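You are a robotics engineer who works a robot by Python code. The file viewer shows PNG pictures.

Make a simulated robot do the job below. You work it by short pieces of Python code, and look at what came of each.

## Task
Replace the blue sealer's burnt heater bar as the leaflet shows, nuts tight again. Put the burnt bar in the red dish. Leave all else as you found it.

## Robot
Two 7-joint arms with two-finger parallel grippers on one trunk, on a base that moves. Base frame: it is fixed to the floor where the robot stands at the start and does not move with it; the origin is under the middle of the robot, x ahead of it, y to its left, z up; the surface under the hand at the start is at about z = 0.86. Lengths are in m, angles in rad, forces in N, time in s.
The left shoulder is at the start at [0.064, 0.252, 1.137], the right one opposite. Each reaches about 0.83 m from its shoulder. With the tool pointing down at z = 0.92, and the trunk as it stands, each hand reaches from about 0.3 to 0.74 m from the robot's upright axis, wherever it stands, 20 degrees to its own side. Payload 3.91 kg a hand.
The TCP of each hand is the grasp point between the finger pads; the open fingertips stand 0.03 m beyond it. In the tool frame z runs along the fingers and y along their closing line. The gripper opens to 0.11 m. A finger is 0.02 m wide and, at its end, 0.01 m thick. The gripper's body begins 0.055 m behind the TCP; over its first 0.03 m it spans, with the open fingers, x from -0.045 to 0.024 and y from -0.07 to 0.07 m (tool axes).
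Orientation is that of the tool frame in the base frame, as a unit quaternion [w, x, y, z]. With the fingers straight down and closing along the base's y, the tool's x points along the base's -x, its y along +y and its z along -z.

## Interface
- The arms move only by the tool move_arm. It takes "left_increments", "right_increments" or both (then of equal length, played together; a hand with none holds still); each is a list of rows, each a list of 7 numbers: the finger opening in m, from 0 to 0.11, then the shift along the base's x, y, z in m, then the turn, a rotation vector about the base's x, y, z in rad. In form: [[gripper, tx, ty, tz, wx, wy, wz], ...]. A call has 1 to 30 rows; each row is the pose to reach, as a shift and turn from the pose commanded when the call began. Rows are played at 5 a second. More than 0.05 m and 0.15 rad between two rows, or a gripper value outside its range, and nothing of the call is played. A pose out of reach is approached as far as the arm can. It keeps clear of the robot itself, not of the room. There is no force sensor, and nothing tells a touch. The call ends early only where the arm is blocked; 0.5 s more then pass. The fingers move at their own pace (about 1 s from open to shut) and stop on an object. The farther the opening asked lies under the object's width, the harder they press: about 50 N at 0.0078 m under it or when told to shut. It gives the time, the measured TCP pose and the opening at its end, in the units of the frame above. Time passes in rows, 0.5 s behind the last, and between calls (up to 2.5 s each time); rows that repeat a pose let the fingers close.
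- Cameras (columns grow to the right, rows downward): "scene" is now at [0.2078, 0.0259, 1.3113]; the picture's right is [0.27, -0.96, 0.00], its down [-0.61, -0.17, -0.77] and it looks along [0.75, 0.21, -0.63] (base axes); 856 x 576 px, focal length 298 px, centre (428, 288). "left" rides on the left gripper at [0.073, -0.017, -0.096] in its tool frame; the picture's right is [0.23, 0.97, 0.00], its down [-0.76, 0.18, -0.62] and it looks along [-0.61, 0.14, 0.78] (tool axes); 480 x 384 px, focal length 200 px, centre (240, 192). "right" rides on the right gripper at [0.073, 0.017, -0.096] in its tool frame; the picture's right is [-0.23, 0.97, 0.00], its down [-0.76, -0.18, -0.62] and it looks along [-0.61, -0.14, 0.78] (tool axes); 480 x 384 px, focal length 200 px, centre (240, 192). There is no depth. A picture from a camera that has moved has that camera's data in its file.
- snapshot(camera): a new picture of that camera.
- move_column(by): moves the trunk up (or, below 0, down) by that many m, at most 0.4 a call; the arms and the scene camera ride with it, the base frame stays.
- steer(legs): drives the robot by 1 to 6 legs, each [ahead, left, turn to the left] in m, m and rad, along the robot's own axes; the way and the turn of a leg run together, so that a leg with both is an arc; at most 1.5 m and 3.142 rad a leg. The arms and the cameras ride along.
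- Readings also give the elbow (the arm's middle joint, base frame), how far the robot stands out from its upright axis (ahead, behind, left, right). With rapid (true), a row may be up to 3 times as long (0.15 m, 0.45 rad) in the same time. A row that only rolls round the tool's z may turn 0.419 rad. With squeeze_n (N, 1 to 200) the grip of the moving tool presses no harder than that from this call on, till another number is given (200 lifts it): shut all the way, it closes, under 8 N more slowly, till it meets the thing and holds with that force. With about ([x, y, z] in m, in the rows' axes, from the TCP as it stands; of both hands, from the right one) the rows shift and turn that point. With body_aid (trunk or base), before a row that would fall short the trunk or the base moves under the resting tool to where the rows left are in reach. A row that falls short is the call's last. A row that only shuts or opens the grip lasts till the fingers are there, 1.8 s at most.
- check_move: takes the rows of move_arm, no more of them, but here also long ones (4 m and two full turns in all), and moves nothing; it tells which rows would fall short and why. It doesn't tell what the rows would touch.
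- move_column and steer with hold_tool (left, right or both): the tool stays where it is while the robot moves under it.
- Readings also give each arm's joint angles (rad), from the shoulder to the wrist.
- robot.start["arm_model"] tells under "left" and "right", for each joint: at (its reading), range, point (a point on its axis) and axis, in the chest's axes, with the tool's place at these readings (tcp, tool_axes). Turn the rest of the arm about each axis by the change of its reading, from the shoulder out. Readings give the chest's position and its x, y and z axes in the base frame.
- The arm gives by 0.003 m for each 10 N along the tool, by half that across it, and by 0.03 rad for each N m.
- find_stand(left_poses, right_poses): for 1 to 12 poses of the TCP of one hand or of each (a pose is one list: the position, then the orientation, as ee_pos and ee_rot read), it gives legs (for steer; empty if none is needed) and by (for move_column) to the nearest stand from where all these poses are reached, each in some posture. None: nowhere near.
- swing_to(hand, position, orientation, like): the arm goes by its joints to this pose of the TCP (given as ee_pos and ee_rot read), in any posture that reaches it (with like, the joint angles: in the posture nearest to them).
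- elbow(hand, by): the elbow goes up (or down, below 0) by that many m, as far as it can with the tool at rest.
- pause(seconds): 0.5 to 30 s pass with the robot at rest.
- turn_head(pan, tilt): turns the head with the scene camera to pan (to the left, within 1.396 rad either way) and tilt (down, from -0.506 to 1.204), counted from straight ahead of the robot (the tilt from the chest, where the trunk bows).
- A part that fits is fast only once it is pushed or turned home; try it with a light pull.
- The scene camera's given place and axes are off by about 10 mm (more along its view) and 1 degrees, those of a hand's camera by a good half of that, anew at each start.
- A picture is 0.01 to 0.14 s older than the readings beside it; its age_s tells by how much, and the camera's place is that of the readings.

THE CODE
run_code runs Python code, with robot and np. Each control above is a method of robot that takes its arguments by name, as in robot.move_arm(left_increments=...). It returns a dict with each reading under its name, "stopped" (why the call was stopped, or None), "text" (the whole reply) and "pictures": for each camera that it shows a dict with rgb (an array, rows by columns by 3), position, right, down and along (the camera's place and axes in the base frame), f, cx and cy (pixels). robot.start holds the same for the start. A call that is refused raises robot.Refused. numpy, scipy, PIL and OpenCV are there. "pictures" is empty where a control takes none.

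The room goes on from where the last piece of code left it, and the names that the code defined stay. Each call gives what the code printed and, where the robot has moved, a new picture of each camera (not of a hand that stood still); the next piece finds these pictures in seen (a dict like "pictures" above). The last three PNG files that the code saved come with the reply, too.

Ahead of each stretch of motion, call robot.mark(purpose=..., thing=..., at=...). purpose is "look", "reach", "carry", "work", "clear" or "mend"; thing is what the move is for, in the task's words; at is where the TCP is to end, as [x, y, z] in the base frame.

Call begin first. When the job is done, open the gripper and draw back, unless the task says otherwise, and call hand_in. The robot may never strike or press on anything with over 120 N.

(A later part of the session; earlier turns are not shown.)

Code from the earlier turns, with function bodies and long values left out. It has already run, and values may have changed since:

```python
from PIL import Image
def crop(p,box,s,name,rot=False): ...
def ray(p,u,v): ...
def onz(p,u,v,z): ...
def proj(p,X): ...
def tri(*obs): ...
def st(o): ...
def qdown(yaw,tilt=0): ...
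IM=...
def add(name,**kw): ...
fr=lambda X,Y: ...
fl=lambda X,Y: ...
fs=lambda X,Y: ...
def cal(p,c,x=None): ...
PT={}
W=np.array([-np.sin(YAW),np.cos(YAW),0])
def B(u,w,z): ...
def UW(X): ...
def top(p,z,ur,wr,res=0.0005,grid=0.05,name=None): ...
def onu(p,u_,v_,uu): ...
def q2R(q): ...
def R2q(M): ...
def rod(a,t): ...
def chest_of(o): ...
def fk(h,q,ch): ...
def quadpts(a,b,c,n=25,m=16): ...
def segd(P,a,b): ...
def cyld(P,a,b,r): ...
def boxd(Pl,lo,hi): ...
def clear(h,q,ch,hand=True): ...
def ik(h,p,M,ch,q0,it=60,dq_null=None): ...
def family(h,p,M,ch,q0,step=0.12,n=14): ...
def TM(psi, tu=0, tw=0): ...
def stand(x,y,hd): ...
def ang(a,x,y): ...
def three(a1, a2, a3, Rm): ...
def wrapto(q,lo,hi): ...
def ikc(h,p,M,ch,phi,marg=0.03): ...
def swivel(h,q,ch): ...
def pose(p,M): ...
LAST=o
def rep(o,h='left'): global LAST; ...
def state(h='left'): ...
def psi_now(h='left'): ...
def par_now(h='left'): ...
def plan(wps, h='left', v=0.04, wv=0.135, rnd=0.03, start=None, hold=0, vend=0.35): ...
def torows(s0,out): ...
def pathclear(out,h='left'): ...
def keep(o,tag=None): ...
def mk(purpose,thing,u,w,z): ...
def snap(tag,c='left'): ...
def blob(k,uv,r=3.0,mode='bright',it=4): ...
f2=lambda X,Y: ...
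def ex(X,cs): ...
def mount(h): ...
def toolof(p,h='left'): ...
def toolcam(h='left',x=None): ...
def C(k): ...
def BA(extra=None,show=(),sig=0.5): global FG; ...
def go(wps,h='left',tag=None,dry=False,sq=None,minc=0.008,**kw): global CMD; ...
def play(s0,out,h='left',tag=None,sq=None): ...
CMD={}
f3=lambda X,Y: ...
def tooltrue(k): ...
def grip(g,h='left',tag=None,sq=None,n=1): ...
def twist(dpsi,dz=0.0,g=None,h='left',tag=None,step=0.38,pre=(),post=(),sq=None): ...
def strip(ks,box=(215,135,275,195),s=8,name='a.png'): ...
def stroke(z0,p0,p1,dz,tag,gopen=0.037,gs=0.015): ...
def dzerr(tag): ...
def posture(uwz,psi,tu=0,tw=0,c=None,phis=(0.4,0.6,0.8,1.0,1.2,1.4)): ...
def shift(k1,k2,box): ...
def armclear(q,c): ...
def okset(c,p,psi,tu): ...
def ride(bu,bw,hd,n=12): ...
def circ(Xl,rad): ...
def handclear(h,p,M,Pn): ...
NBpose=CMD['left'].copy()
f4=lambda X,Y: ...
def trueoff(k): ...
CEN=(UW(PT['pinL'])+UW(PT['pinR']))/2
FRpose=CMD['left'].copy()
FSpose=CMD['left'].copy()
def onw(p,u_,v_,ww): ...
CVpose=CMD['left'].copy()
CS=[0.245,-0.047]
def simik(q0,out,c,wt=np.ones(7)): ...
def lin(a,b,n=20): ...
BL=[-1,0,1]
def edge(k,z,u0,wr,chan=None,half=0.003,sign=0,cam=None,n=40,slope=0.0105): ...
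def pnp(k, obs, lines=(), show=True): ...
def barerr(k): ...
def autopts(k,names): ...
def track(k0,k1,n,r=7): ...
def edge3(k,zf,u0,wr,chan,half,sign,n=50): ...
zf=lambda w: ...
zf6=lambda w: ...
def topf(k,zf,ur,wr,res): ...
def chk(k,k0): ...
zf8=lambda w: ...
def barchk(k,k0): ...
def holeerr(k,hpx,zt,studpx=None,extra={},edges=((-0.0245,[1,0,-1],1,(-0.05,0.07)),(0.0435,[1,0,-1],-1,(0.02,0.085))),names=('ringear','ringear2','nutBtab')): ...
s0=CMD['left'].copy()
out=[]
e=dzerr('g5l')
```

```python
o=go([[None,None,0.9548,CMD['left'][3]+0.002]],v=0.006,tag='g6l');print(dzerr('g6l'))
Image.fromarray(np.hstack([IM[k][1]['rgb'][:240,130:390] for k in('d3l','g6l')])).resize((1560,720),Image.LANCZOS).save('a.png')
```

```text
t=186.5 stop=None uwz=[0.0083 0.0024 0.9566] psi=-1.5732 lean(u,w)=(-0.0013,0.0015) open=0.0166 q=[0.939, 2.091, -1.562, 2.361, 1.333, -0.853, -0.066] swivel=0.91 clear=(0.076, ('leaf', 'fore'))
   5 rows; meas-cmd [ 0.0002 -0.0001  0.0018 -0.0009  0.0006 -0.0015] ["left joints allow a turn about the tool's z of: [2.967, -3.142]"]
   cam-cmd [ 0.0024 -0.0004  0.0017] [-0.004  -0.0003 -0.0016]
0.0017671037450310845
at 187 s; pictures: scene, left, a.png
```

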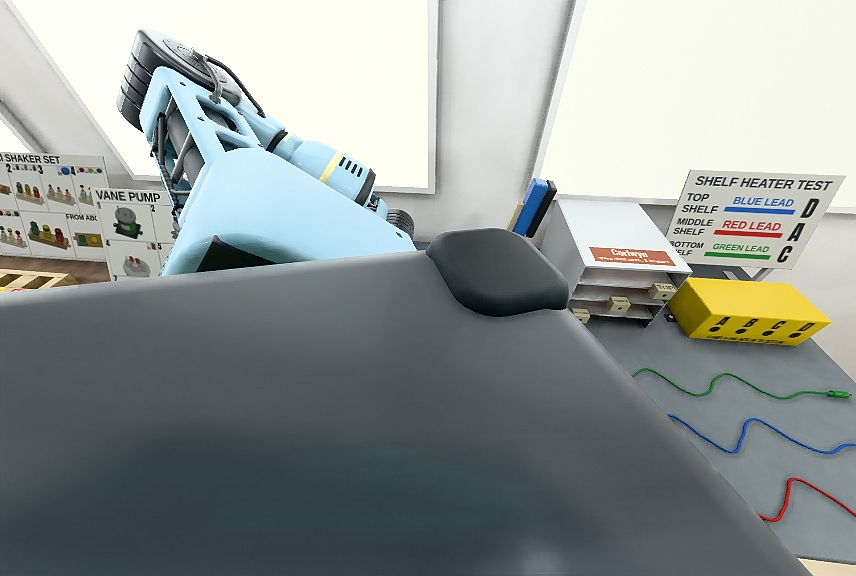

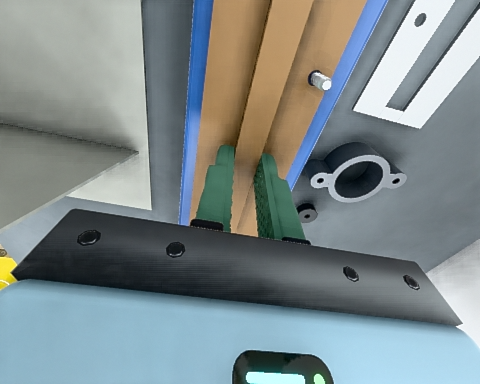

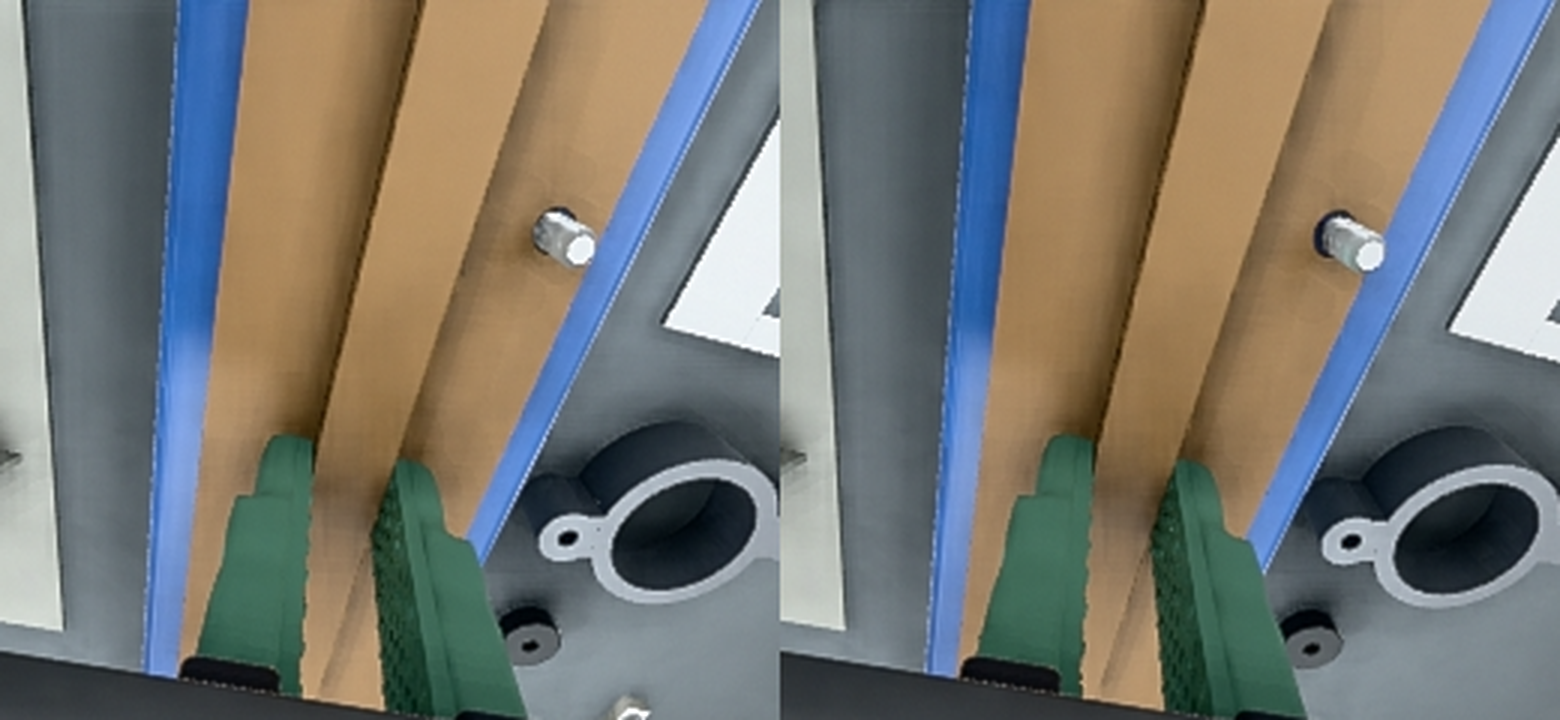

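```python
def sealerline(k,wr=(-0.06,0.07)):
    n=edge(k,0.922,-0.0347,wr,BL,sign=1);f_=edge(k,0.922,0.0543,(0.025,wr[1]),BL,sign=-1);return (n+f_)/2
def coverline(k,wr=(-0.05,0.07)):
    n=edge(k,0.9257,-0.0245,wr,[1,0,-1],sign=1);f_=edge(k,0.9257,0.0435,(0.02,wr[1]),[1,0,-1],sign=-1);return (n+f_)/2
ob=autopts('g6l',['ringear','ringear2','nutBtab']);ob['studA']=(130+(1370-780)/3,256/3);pnp('g6l',ob)
ob=autopts('d3l',['ringear','ringear2','nutBtab']);ob['studA']=(130+582/3,249/3);pnp('d3l',ob)
for k in('d1l','d3l','g6l'): print(k,sealerline(k),coverline(k),coverline(k)-sealerline(k))
top(C('d8l'),0.8625,(0.09,0.19),(0.03,0.09),0.0002,0.01)
im=top(C('e8l'),0.8625,(0.09,0.19),(0.03,0.3),0.0002,0.01,name='a.png')
```

```text
g6l {'ringear': [-0.0, 0.1], 'ringear2': [0.1, 0.1], 'nutBtab': [-0.0, 0.0], 'studA': [-0.1, -0.1]}
d3l {'ringear': [0.1, -0.1], 'ringear2': [0.0, 0.2], 'nutBtab': [-0.1, -0.0], 'studA': [-0.1, -0.1]}
d1l [ 0.0125  0.0093  0.0001 29.5   ] [ 0.0104  0.0097  0.     26.    ] [-0.0021  0.0004 -0.     -3.5   ]
d3l [ 0.0104  0.0096  0.     40.    ] [ 0.0101  0.0106  0.     38.5   ] [-0.0003  0.0009  0.     -1.5   ]
g6l [ 0.0128  0.0098  0.     40.    ] [ 0.0072  0.0093  0.     37.    ] [-0.0056 -0.0004 -0.     -3.    ]
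at 187 s; pictures: a.png
```

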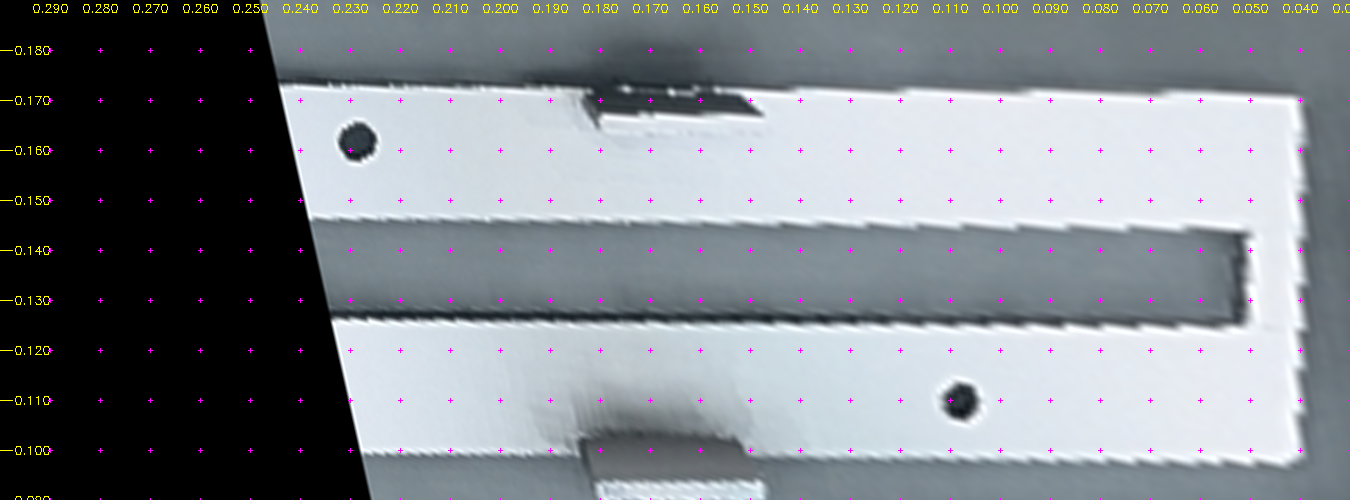

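```python
s0=CMD['left'].copy();x=s0.copy();x[2]=0.9562;x[0]+=0.0007;x[3]-=0.0045
o=play(s0,[x,x],tag='g7l')
ob=autopts('g7l',['ringear','ringear2','nutBtab']);ob['studA']=track('g6l','g7l','studA',6);pnp('g7l',ob);d=coverline('g7l')-sealerline('g7l');print(d)
if abs(d[1]-0.0004)<0.0006 and abs(d[0]+0.001)<0.005:
    mk('clear','cover strip of the sealer',0.0096,0.002,0.99)
    o=grip(0.03,tag='g8l')
    mk('reach','frame of the sealer',FSpose[0],FSpose[1],FSpose[2])
    o=go([[None,None,0.985,None,None,None,0.035],[0.018,0.035,1.003,None,None,None,0.06]],tag='g9l',vend=0.5)
    crop(IM['g9l'][1],(120,0,400,240),4.5,'a.png')
```

```text
t=187.0 stop=None uwz=[0.0083 0.0024 0.9566] psi=-1.5732 lean(u,w)=(-0.0013,0.0015) open=0.0166 q=[0.939, 2.091, -1.562, 2.36, 1.335, -0.852, -0.068] swivel=0.91 clear=(0.076, ('leaf', 'fore'))
   2 rows; meas-cmd [-0.0005 -0.0001  0.0004  0.0036  0.0006 -0.0015] ["left joints allow a turn about the tool's z of: [2.967, -3.142]"]
   cam-cmd [ 0.0018 -0.0004  0.0003] [-0.004  -0.0001  0.0028]
g7l {'ringear': [-0.0, 0.0], 'ringear2': [0.2, 0.1], 'nutBtab': [-0.0, 0.0], 'studA': [-0.1, -0.1]}
[-0.0059 -0.0004  0.     -2.    ]
at 187 s; pictures: scene
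```

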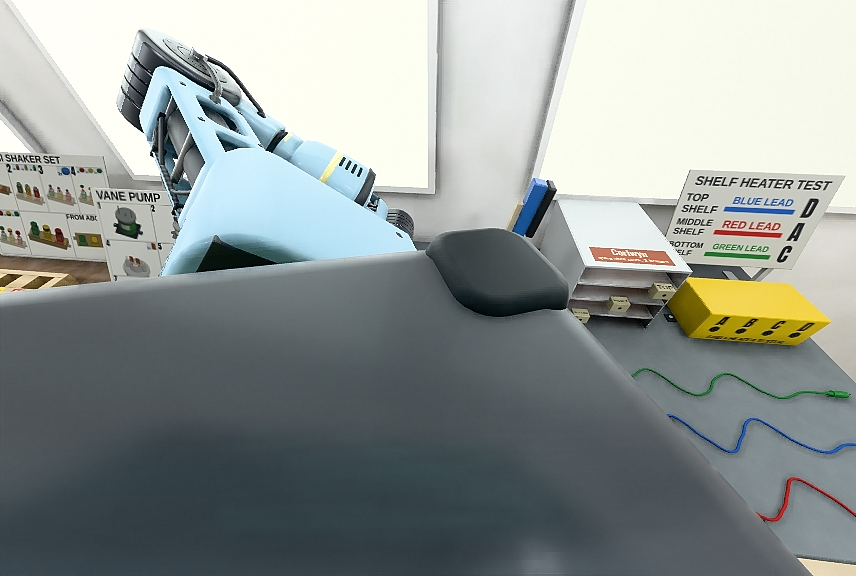

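```python
s0=CMD['left'].copy();x=s0.copy();x[2]=0.9575;x[3]-=0.001
o=play(s0,[x,x],tag='g8l')
ob=autopts('g8l',['ringear','ringear2','nutBtab']);ob['studA']=track('g6l','g8l','studA',6);pnp('g8l',ob);d=coverline('g8l')-sealerline('g8l');print(d,trueoff('g8l'))
crop(IM['g8l'][1],(120,0,400,240),4.5,'a.png')
```

```text
t=187.6 stop=None uwz=[0.009  0.0022 0.9578] psi=-1.5816 lean(u,w)=(-0.0013,0.0015) open=0.0166 q=[0.937, 2.093, -1.559, 2.361, 1.337, -0.852, -0.077] swivel=0.91 clear=(0.077, ('leaf', 'fore'))
   2 rows; meas-cmd [ 0.0001 -0.0003  0.0003 -0.0038  0.0006 -0.0015] ["left joints allow a turn about the tool's z of: [2.967, -3.142]"]
   cam-cmd [0.0014 0.0002 0.0014] [-0.0026 -0.     -0.0041]
g8l {'ringear': [0.1, -0.1], 'ringear2': [-0.1, 0.0], 'nutBtab': [0.0, -0.1], 'studA': [-0.1, 0.0]}
[ 0.0035  0.0004  0.     -1.5   ] [ 0.01    0.0027  0.9579 -1.5816 -0.0029  0.0013]
at 188 s; pictures: scene, a.png
```

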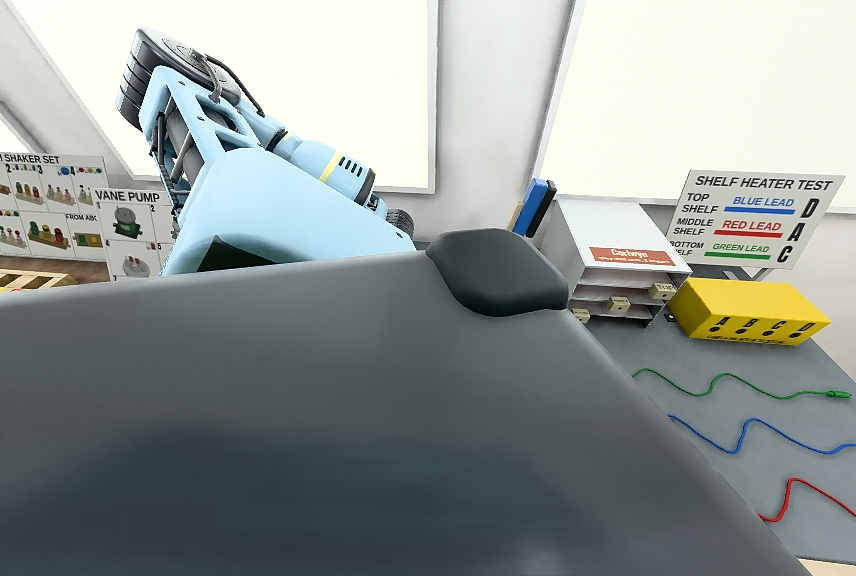

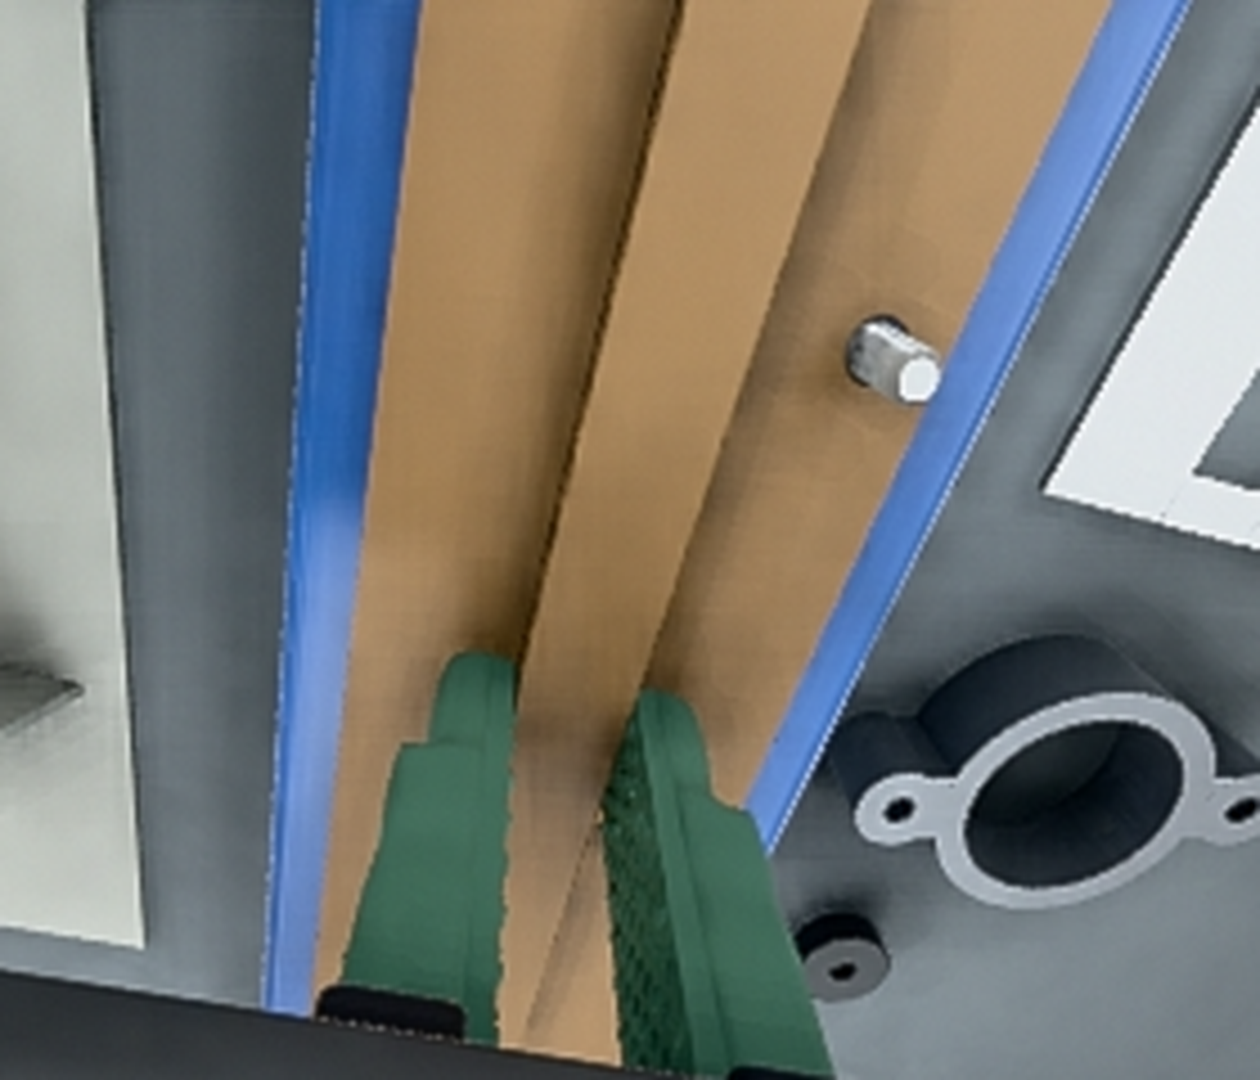

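```python
mk('clear','cover strip of the sealer',0.0096,0.002,0.99)
s0=CMD['left'].copy();x=s0.copy();x[2]=0.956;y=x.copy();y[6]=0.03
o=play(s0,[x,y])
mk('reach','frame of the sealer',FSpose[0],FSpose[1],FSpose[2])
o=go([[None,None,0.985,None,None,None,0.04],[0.016,0.033,1.003,None,None,None,0.075]],tag='g9l',vend=0.6)
crop(IM['g9l'][1],(120,0,400,240),4.5,'a.png')
ob=autopts('g9l',['ringear2']);ob['studA']=track('d1l','g9l','studA',5);ob['frameC']=track('d1l','g9l','frameC',5);pnp('g9l',ob);print(coverline('g9l',(-0.04,0.095))-sealerline('g9l',(-0.04,0.095)))
top(C('g9l'),0.933,(-0.05,0.07),(-0.1,0.14),0.0002,0.01,name='b.png')
```

```text
t=188.4 stop=None uwz=[0.0099 0.0024 0.9585] psi=-1.5817 lean(u,w)=(-0.0041,0.0017) open=0.0296 q=[0.935, 2.091, -1.56, 2.363, 1.333, -0.852, -0.075] swivel=0.90 clear=(0.076, ('leaf', 'fore'))
   2 rows; meas-cmd [ 0.0011 -0.      0.0025 -0.0038 -0.0023 -0.0013] ["left joints allow a turn about the tool's z of: [2.967, -3.142]"]
t=189.3 stop=None uwz=[0.0168 0.0332 1.0031] psi=-1.5816 lean(u,w)=(-0.0028,0.0002) open=0.0756 q=[0.962, 2.274, -1.511, 2.381, 1.524, -0.883, -0.297] swivel=0.91 clear=(0.071, ('leaf', 'body'))
   3 rows; meas-cmd [ 0.0008  0.0002  0.0001 -0.0038 -0.001  -0.0028] ["left joints allow a turn about the tool's z of: [2.618, -3.316]"]
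   cam-cmd [ 0.0005 -0.0004 -0.0013] [-0.0035 -0.0018 -0.0042]
g9l {'ringear2': [0.2, 0.3], 'studA': [-0.6, -0.0], 'frameC': [0.3, -0.1]}
[-0.0008  0.001   0.      5.5   ]
at 189 s; pictures: scene, left, a.png, b.png
```

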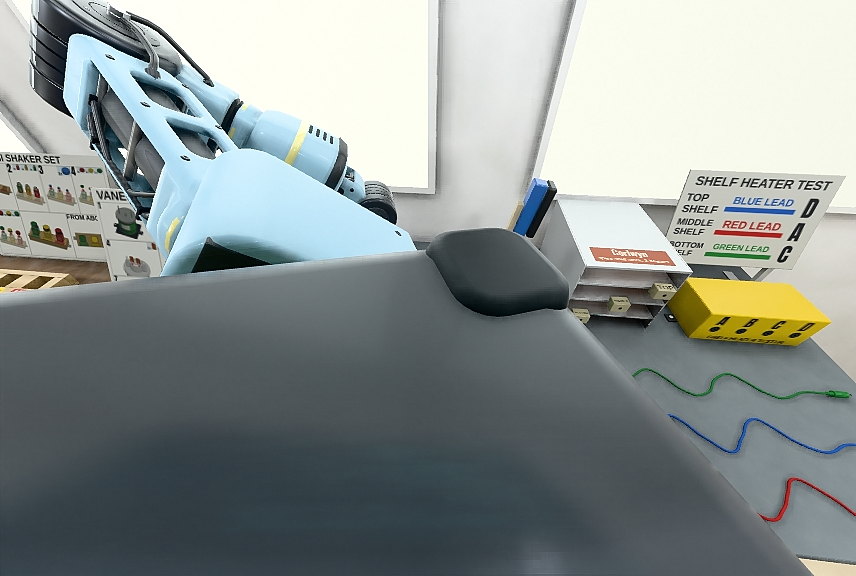

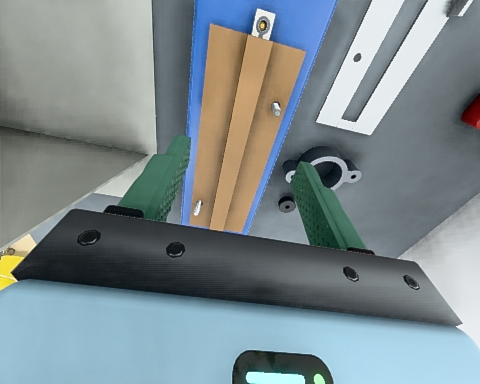

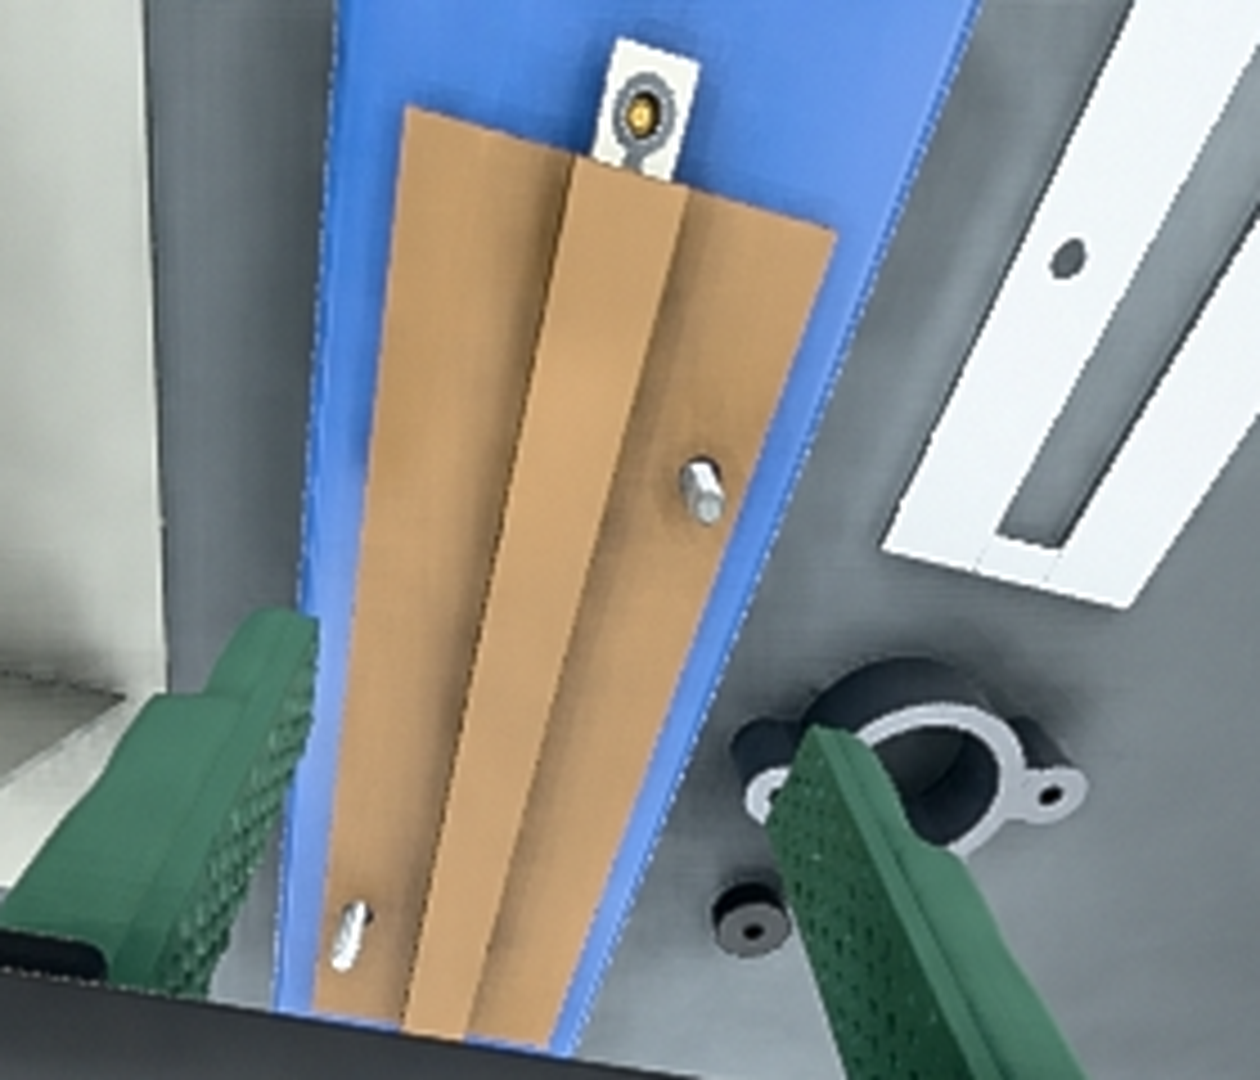

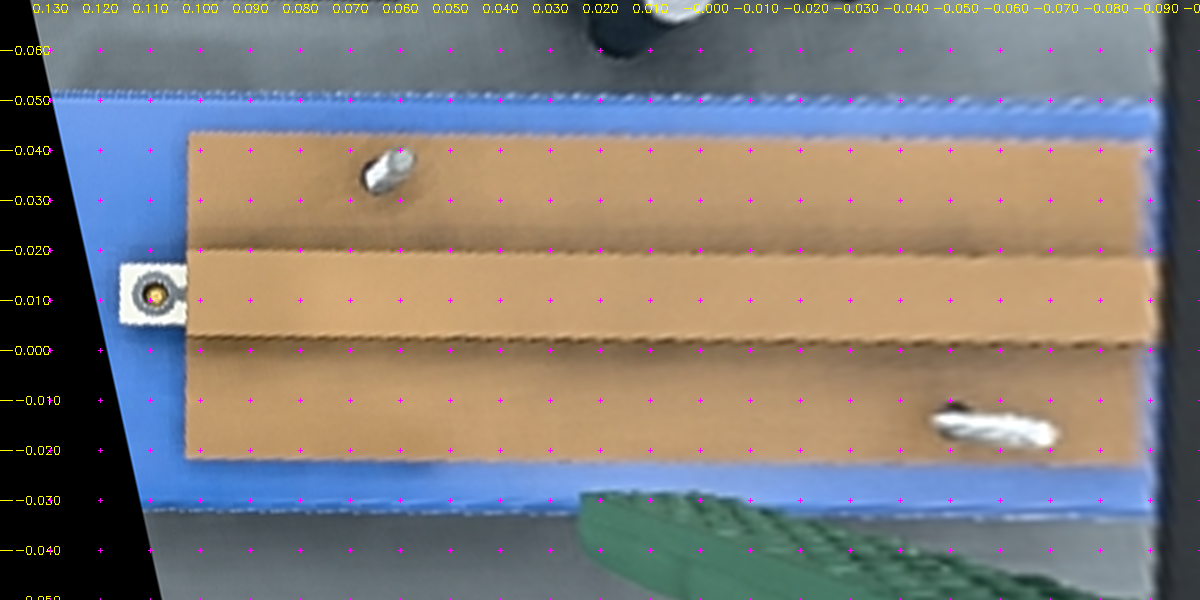

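```python
print(FSpose)
tg=FSpose.copy();tg[0]-=0.0008;tg[2]=0.8938
o=go([[tg[0]-0.004,tg[1]-0.004,0.985,tg[3],None,None,0.088],[tg[0],tg[1],0.93],list(tg)],tag='h1l',v=0.035)
print([blob(k,(314,77.5),10,'dark') for k in('c5l','c6l','c7l','h1l')],[blob(k,(200.7,214),5.5,'dark') for k in('c5l','c6l','c7l','h1l')])
Image.fromarray(np.hstack([IM[k][1]['rgb'][:240,110:400] for k in('c7l','h1l')])).resize((1624,672),Image.LANCZOS).save('a.png')
```

```text
[ 0.138   0.168   0.8938 -1.5783 -0.0019  0.0031  0.088 ]
t=191.6 stop=None uwz=[0.1389 0.1682 0.8927] psi=-1.5845 lean(u,w)=(-0.0059,-0.0024) open=0.0878 q=[1.175, 2.082, -2.0, 1.679, 1.838, -0.682, -1.03] swivel=0.71 clear=(0.044, ('vane', 'cam'))
   9 rows; meas-cmd [ 0.0017  0.0002 -0.0011 -0.0062 -0.004  -0.0054] ["left joints allow a turn about the tool's z of: [1.92, -4.712]"]
   cam-cmd [ 0.0021 -0.0001 -0.0004] [-0.0077  0.0036 -0.0036]
[(np.float64(313.91), np.float64(77.83)), (np.float64(313.97), np.float64(77.78)), (np.float64(314.82), np.float64(78.27)), (np.float64(313.78), np.float64(80.57))] [(np.float64(200.8), np.float64(214.28)), (np.float64(200.71), np.float64(214.21)), (np.float64(201.19), np.float64(214.4)), (np.float64(200.34), np.float64(215.25))]
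at 192 s; pictures: scene, left, a.png
```

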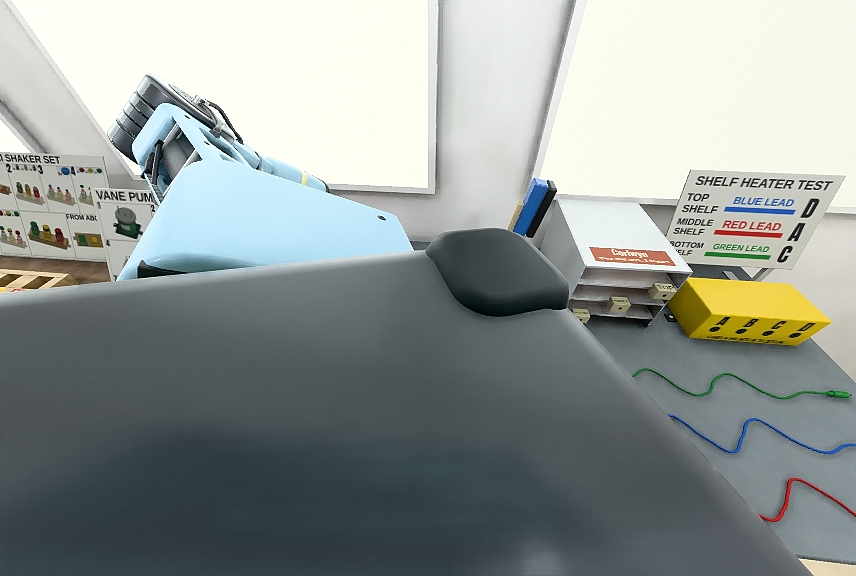

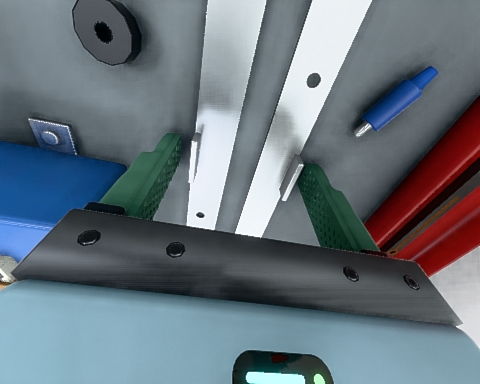

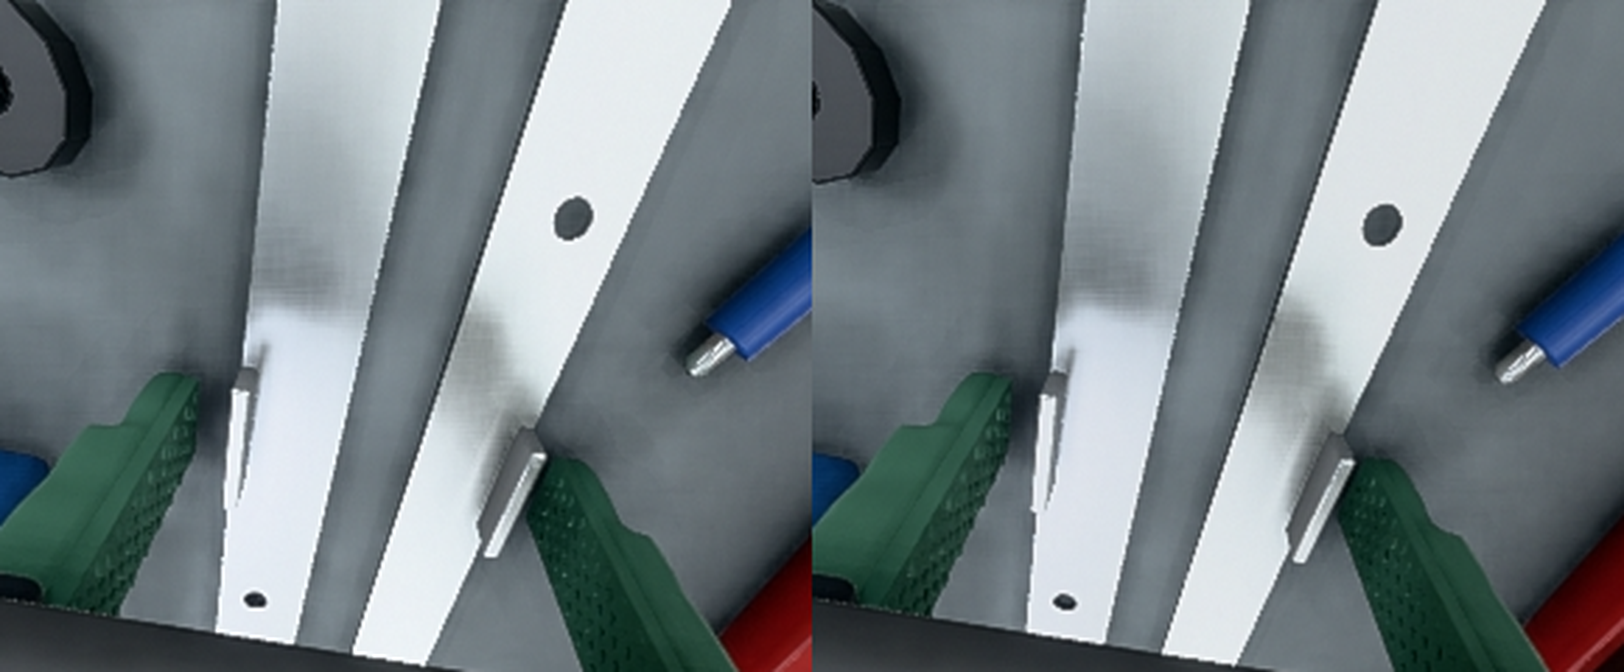

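```python
import inspect
print(CMD['left'], FRpose, FSpose, NBpose)
print([k for k in IM.keys()])
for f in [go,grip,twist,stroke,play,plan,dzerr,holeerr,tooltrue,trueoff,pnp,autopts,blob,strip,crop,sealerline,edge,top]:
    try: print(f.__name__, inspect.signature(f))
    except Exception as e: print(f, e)
print({k:np.round(v,4) for k,v in PT.items()})
from PIL import Image
ims=[Image.fromarray(IM[k][1]).resize((960,768),Image.LANCZOS) for k in ['h1l','c3l','c4l']]
W=Image.new('RGB',(1920,1536))
for i,im in enumerate(ims): W.paste(im,((i%2)*960,(i//2)*768))
W.save('a.png')
```

```text
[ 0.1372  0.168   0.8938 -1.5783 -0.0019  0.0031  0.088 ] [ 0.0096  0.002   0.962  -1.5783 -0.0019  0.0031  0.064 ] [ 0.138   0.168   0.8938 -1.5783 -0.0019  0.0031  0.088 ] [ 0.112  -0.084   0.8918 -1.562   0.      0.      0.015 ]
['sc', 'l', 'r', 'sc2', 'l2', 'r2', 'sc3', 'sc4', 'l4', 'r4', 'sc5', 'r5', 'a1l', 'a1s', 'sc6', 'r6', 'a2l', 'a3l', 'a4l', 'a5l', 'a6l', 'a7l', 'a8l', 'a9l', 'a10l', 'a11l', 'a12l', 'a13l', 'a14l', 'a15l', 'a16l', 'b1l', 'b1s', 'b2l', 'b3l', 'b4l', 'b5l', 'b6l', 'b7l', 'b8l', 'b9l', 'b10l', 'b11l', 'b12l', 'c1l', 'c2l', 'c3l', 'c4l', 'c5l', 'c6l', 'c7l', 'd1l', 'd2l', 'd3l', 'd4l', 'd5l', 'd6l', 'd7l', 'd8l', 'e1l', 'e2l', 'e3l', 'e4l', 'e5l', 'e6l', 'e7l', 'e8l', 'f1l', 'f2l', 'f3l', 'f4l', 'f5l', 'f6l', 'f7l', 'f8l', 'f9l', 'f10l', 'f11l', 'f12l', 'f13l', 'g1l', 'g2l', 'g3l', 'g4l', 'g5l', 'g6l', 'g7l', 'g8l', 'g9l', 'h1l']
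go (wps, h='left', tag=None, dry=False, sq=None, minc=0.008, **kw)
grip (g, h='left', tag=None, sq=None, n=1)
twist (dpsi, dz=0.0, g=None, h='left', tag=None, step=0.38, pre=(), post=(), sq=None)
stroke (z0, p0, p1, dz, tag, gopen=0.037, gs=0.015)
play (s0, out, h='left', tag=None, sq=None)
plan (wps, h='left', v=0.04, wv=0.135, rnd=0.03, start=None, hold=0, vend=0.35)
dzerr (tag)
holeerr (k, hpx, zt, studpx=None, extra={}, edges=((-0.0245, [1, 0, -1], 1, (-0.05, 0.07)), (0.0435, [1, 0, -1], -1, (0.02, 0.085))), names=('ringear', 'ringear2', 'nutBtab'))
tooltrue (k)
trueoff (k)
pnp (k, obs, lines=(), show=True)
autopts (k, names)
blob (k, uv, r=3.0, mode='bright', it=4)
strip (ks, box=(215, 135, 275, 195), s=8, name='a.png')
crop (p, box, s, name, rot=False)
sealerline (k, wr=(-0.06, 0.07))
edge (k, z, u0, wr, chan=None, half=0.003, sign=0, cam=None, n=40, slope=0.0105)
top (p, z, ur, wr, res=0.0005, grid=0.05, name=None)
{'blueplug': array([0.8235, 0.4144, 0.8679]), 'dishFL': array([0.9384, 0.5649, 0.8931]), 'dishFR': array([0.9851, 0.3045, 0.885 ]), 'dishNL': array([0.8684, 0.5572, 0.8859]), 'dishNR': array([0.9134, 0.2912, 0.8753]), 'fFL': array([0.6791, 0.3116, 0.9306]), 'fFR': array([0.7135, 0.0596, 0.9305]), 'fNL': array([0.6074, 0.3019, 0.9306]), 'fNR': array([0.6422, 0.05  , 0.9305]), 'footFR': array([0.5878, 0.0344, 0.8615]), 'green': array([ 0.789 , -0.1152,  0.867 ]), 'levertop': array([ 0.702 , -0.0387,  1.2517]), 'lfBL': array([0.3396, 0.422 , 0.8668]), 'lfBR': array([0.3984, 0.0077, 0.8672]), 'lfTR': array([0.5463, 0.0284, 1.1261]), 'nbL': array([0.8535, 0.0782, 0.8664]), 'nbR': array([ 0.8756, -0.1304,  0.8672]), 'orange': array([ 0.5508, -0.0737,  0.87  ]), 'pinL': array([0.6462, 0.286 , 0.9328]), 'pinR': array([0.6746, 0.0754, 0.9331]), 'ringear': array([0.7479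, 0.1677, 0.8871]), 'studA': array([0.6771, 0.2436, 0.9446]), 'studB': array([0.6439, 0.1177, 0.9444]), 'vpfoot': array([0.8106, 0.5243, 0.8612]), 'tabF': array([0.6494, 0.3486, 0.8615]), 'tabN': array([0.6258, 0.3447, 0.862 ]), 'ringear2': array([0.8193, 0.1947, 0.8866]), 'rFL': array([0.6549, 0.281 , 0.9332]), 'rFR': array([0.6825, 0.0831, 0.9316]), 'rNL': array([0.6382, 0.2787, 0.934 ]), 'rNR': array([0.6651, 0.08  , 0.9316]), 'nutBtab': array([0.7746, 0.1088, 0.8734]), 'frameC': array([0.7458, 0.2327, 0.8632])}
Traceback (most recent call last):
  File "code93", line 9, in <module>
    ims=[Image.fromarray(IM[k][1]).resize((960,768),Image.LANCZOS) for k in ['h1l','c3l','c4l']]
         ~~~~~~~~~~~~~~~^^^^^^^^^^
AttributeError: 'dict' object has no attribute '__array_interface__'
at 192 s; pictures: none, as the robot has not moved
```

```python
print(type(IM['h1l']), len(IM['h1l']), IM['h1l'][1].keys(), type(IM['h1l'][0]))
def rgb(k): return np.asarray(IM[k][1]['rgb']).astype(np.uint8)
def sheet(ks,name='a.png',sz=(960,768)):
    n=len(ks); W=Image.new('RGB',(sz[0]*2,sz[1]*((n+1)//2)))
    for i,k in enumerate(ks): W.paste(Image.fromarray(rgb(k)).resize(sz,Image.LANCZOS),((i%2)*sz[0],(i//2)*sz[1]))
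    W.save(name)
sheet(['h1l','c3l','c4l','g9l'])
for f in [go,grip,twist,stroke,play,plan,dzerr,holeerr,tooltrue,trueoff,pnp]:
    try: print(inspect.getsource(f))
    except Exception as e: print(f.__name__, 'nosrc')
```

```text
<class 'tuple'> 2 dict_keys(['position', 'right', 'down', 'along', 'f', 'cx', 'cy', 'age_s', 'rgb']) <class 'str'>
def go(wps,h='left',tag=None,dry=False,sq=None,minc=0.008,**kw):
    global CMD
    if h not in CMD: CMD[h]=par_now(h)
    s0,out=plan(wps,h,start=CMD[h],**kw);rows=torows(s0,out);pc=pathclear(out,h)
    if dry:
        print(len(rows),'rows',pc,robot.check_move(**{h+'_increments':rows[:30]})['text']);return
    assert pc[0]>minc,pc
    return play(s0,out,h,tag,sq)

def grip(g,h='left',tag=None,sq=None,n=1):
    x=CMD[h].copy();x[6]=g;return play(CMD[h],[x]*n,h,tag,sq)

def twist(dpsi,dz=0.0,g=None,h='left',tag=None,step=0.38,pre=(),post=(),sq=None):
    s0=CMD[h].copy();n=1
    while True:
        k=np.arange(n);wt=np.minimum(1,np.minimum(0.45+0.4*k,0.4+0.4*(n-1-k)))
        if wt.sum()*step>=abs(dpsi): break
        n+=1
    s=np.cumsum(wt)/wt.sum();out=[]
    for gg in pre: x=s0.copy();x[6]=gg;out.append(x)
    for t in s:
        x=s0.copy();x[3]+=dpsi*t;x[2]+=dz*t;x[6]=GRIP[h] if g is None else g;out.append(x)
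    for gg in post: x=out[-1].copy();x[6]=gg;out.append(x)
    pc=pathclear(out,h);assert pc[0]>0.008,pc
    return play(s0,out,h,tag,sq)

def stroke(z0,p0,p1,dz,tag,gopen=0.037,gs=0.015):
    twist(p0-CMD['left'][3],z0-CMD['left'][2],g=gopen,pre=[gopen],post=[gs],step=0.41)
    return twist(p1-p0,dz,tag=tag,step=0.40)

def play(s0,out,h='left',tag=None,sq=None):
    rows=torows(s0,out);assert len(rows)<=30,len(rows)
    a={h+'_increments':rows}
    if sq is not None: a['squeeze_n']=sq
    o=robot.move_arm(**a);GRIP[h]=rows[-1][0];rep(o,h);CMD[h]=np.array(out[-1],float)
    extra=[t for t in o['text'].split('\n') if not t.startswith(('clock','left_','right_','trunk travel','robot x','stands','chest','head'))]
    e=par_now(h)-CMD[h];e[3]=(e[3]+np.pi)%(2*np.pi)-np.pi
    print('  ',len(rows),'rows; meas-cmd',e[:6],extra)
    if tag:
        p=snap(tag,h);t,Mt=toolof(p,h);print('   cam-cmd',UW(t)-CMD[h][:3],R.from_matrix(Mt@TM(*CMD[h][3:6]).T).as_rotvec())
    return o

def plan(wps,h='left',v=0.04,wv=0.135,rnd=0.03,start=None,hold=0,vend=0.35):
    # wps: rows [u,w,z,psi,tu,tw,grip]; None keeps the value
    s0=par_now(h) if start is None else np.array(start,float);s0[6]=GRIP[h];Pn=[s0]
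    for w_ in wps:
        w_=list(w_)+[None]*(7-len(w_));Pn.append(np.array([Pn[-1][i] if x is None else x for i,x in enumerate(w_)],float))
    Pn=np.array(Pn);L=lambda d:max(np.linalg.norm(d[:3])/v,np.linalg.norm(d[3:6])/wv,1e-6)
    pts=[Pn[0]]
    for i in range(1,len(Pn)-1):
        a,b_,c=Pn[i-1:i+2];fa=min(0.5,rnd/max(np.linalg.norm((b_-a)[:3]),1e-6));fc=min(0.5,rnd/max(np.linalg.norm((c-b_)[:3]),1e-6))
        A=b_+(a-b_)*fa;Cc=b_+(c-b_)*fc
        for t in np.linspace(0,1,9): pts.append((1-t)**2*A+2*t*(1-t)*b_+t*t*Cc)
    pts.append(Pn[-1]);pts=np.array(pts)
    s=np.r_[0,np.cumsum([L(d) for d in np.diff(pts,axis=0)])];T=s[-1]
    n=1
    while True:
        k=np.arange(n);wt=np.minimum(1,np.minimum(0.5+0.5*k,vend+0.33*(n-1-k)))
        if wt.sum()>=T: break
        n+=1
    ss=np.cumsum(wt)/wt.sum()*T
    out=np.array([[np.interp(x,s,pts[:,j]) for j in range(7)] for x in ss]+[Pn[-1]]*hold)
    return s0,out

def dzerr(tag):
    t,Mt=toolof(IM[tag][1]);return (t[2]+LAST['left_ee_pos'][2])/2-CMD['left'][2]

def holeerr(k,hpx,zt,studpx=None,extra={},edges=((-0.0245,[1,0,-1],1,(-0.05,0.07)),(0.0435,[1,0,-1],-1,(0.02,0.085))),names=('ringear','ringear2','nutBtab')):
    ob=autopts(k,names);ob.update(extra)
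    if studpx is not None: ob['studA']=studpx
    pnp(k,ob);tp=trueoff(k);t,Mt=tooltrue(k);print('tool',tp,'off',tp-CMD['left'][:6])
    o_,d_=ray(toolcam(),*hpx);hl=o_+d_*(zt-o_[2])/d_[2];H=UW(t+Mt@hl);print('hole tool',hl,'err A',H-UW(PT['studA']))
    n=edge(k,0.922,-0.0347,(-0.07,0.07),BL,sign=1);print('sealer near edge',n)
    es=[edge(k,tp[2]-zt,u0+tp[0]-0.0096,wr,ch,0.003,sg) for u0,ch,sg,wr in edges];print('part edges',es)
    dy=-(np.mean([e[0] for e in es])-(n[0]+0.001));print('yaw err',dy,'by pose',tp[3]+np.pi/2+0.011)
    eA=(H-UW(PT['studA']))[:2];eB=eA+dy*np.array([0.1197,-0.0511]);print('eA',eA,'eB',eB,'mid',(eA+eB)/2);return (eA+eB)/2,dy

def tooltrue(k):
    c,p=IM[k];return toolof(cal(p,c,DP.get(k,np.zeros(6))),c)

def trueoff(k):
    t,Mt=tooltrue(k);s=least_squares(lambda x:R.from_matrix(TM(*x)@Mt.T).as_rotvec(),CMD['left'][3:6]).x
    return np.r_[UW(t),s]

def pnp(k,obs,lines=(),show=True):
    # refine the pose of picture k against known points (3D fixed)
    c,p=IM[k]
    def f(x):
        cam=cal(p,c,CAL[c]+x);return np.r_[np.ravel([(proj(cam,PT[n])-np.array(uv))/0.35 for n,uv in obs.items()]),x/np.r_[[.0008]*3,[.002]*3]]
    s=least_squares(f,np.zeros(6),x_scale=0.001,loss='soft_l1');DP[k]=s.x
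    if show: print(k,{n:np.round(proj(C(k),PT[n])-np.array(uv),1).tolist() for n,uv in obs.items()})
at 192 s; pictures: a.png
```

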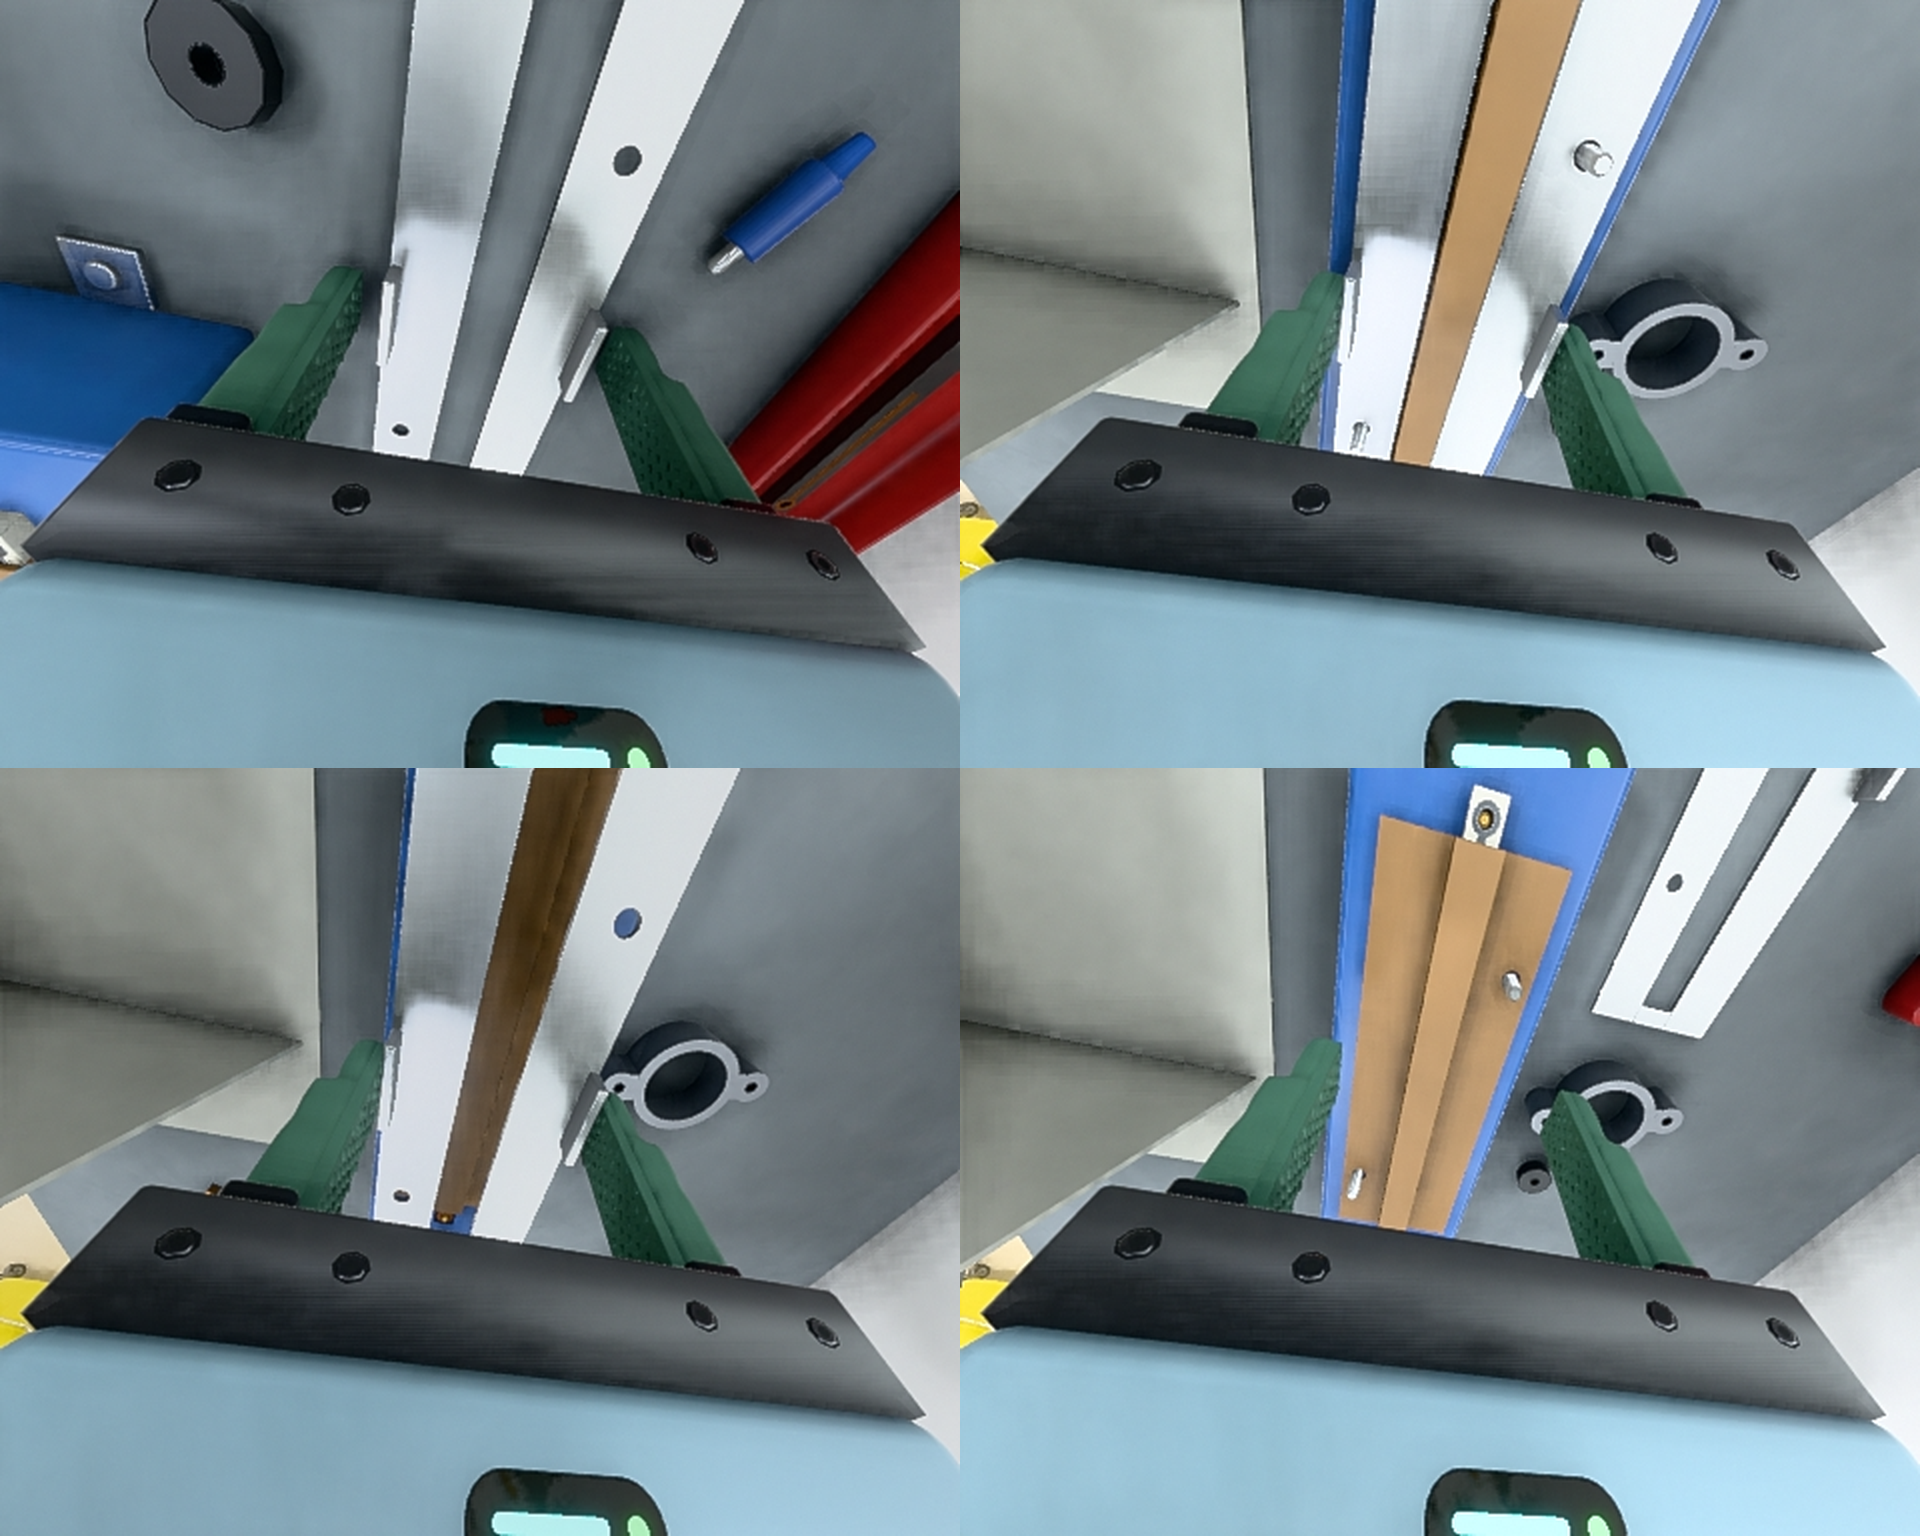

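```python
mk('reach','white frame',0.1372,0.168,0.8938)
grip(0.064,tag='h2l',sq=200)
print(LAST['left_gripper'] if 'left_gripper' in LAST else [k for k in LAST.keys()])
for k in ['h1l','h2l','c4l']:
    print(k,blob(k,(313.8,79),4,'dark'),blob(k,(200.5,214.8),2.5,'dark'))
sheet(['h2l','c4l'])
```

```text
t=192.1 stop=None uwz=[0.1388 0.1684 0.8928] psi=-1.5816 lean(u,w)=(-0.0061,-0.0052) open=0.0714 q=[1.175, 2.082, -2.0, 1.679, 1.838, -0.682, -1.03] swivel=0.71 clear=(0.044, ('vane', 'cam'))
   1 rows; meas-cmd [ 0.0016  0.0004 -0.001  -0.0033 -0.0042 -0.0083] ["left joints allow a turn about the tool's z of: [1.92, -4.712]"]
   cam-cmd [ 0.002   0.     -0.0003] [-0.0076  0.0036 -0.0035]
['stopped', 'text', 'clock', 'left_ee_pos', 'left_ee_rot', 'left_opening', 'left_joint angles', 'left_elbow', 'right_ee_pos', 'right_ee_rot', 'right_opening', 'right_joint angles', 'right_elbow', "left joints allow a turn about the tool's z of", 'trunk travel left (down, up)', 'robot x, y, heading', 'stands out', 'chest position', 'chest axes', 'head pan, tilt', 'pictures']
h1l (np.float64(316.7), np.float64(82.92)) (np.float64(200.66), np.float64(216.13))
h2l (np.float64(317.89), np.float64(80.59)) (np.float64(200.3), np.float64(215.75))
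c4l (np.float64(317.07), np.float64(81.34)) (np.float64(200.4), np.float64(215.2))
at 192 s; pictures: scene, left, a.png
```

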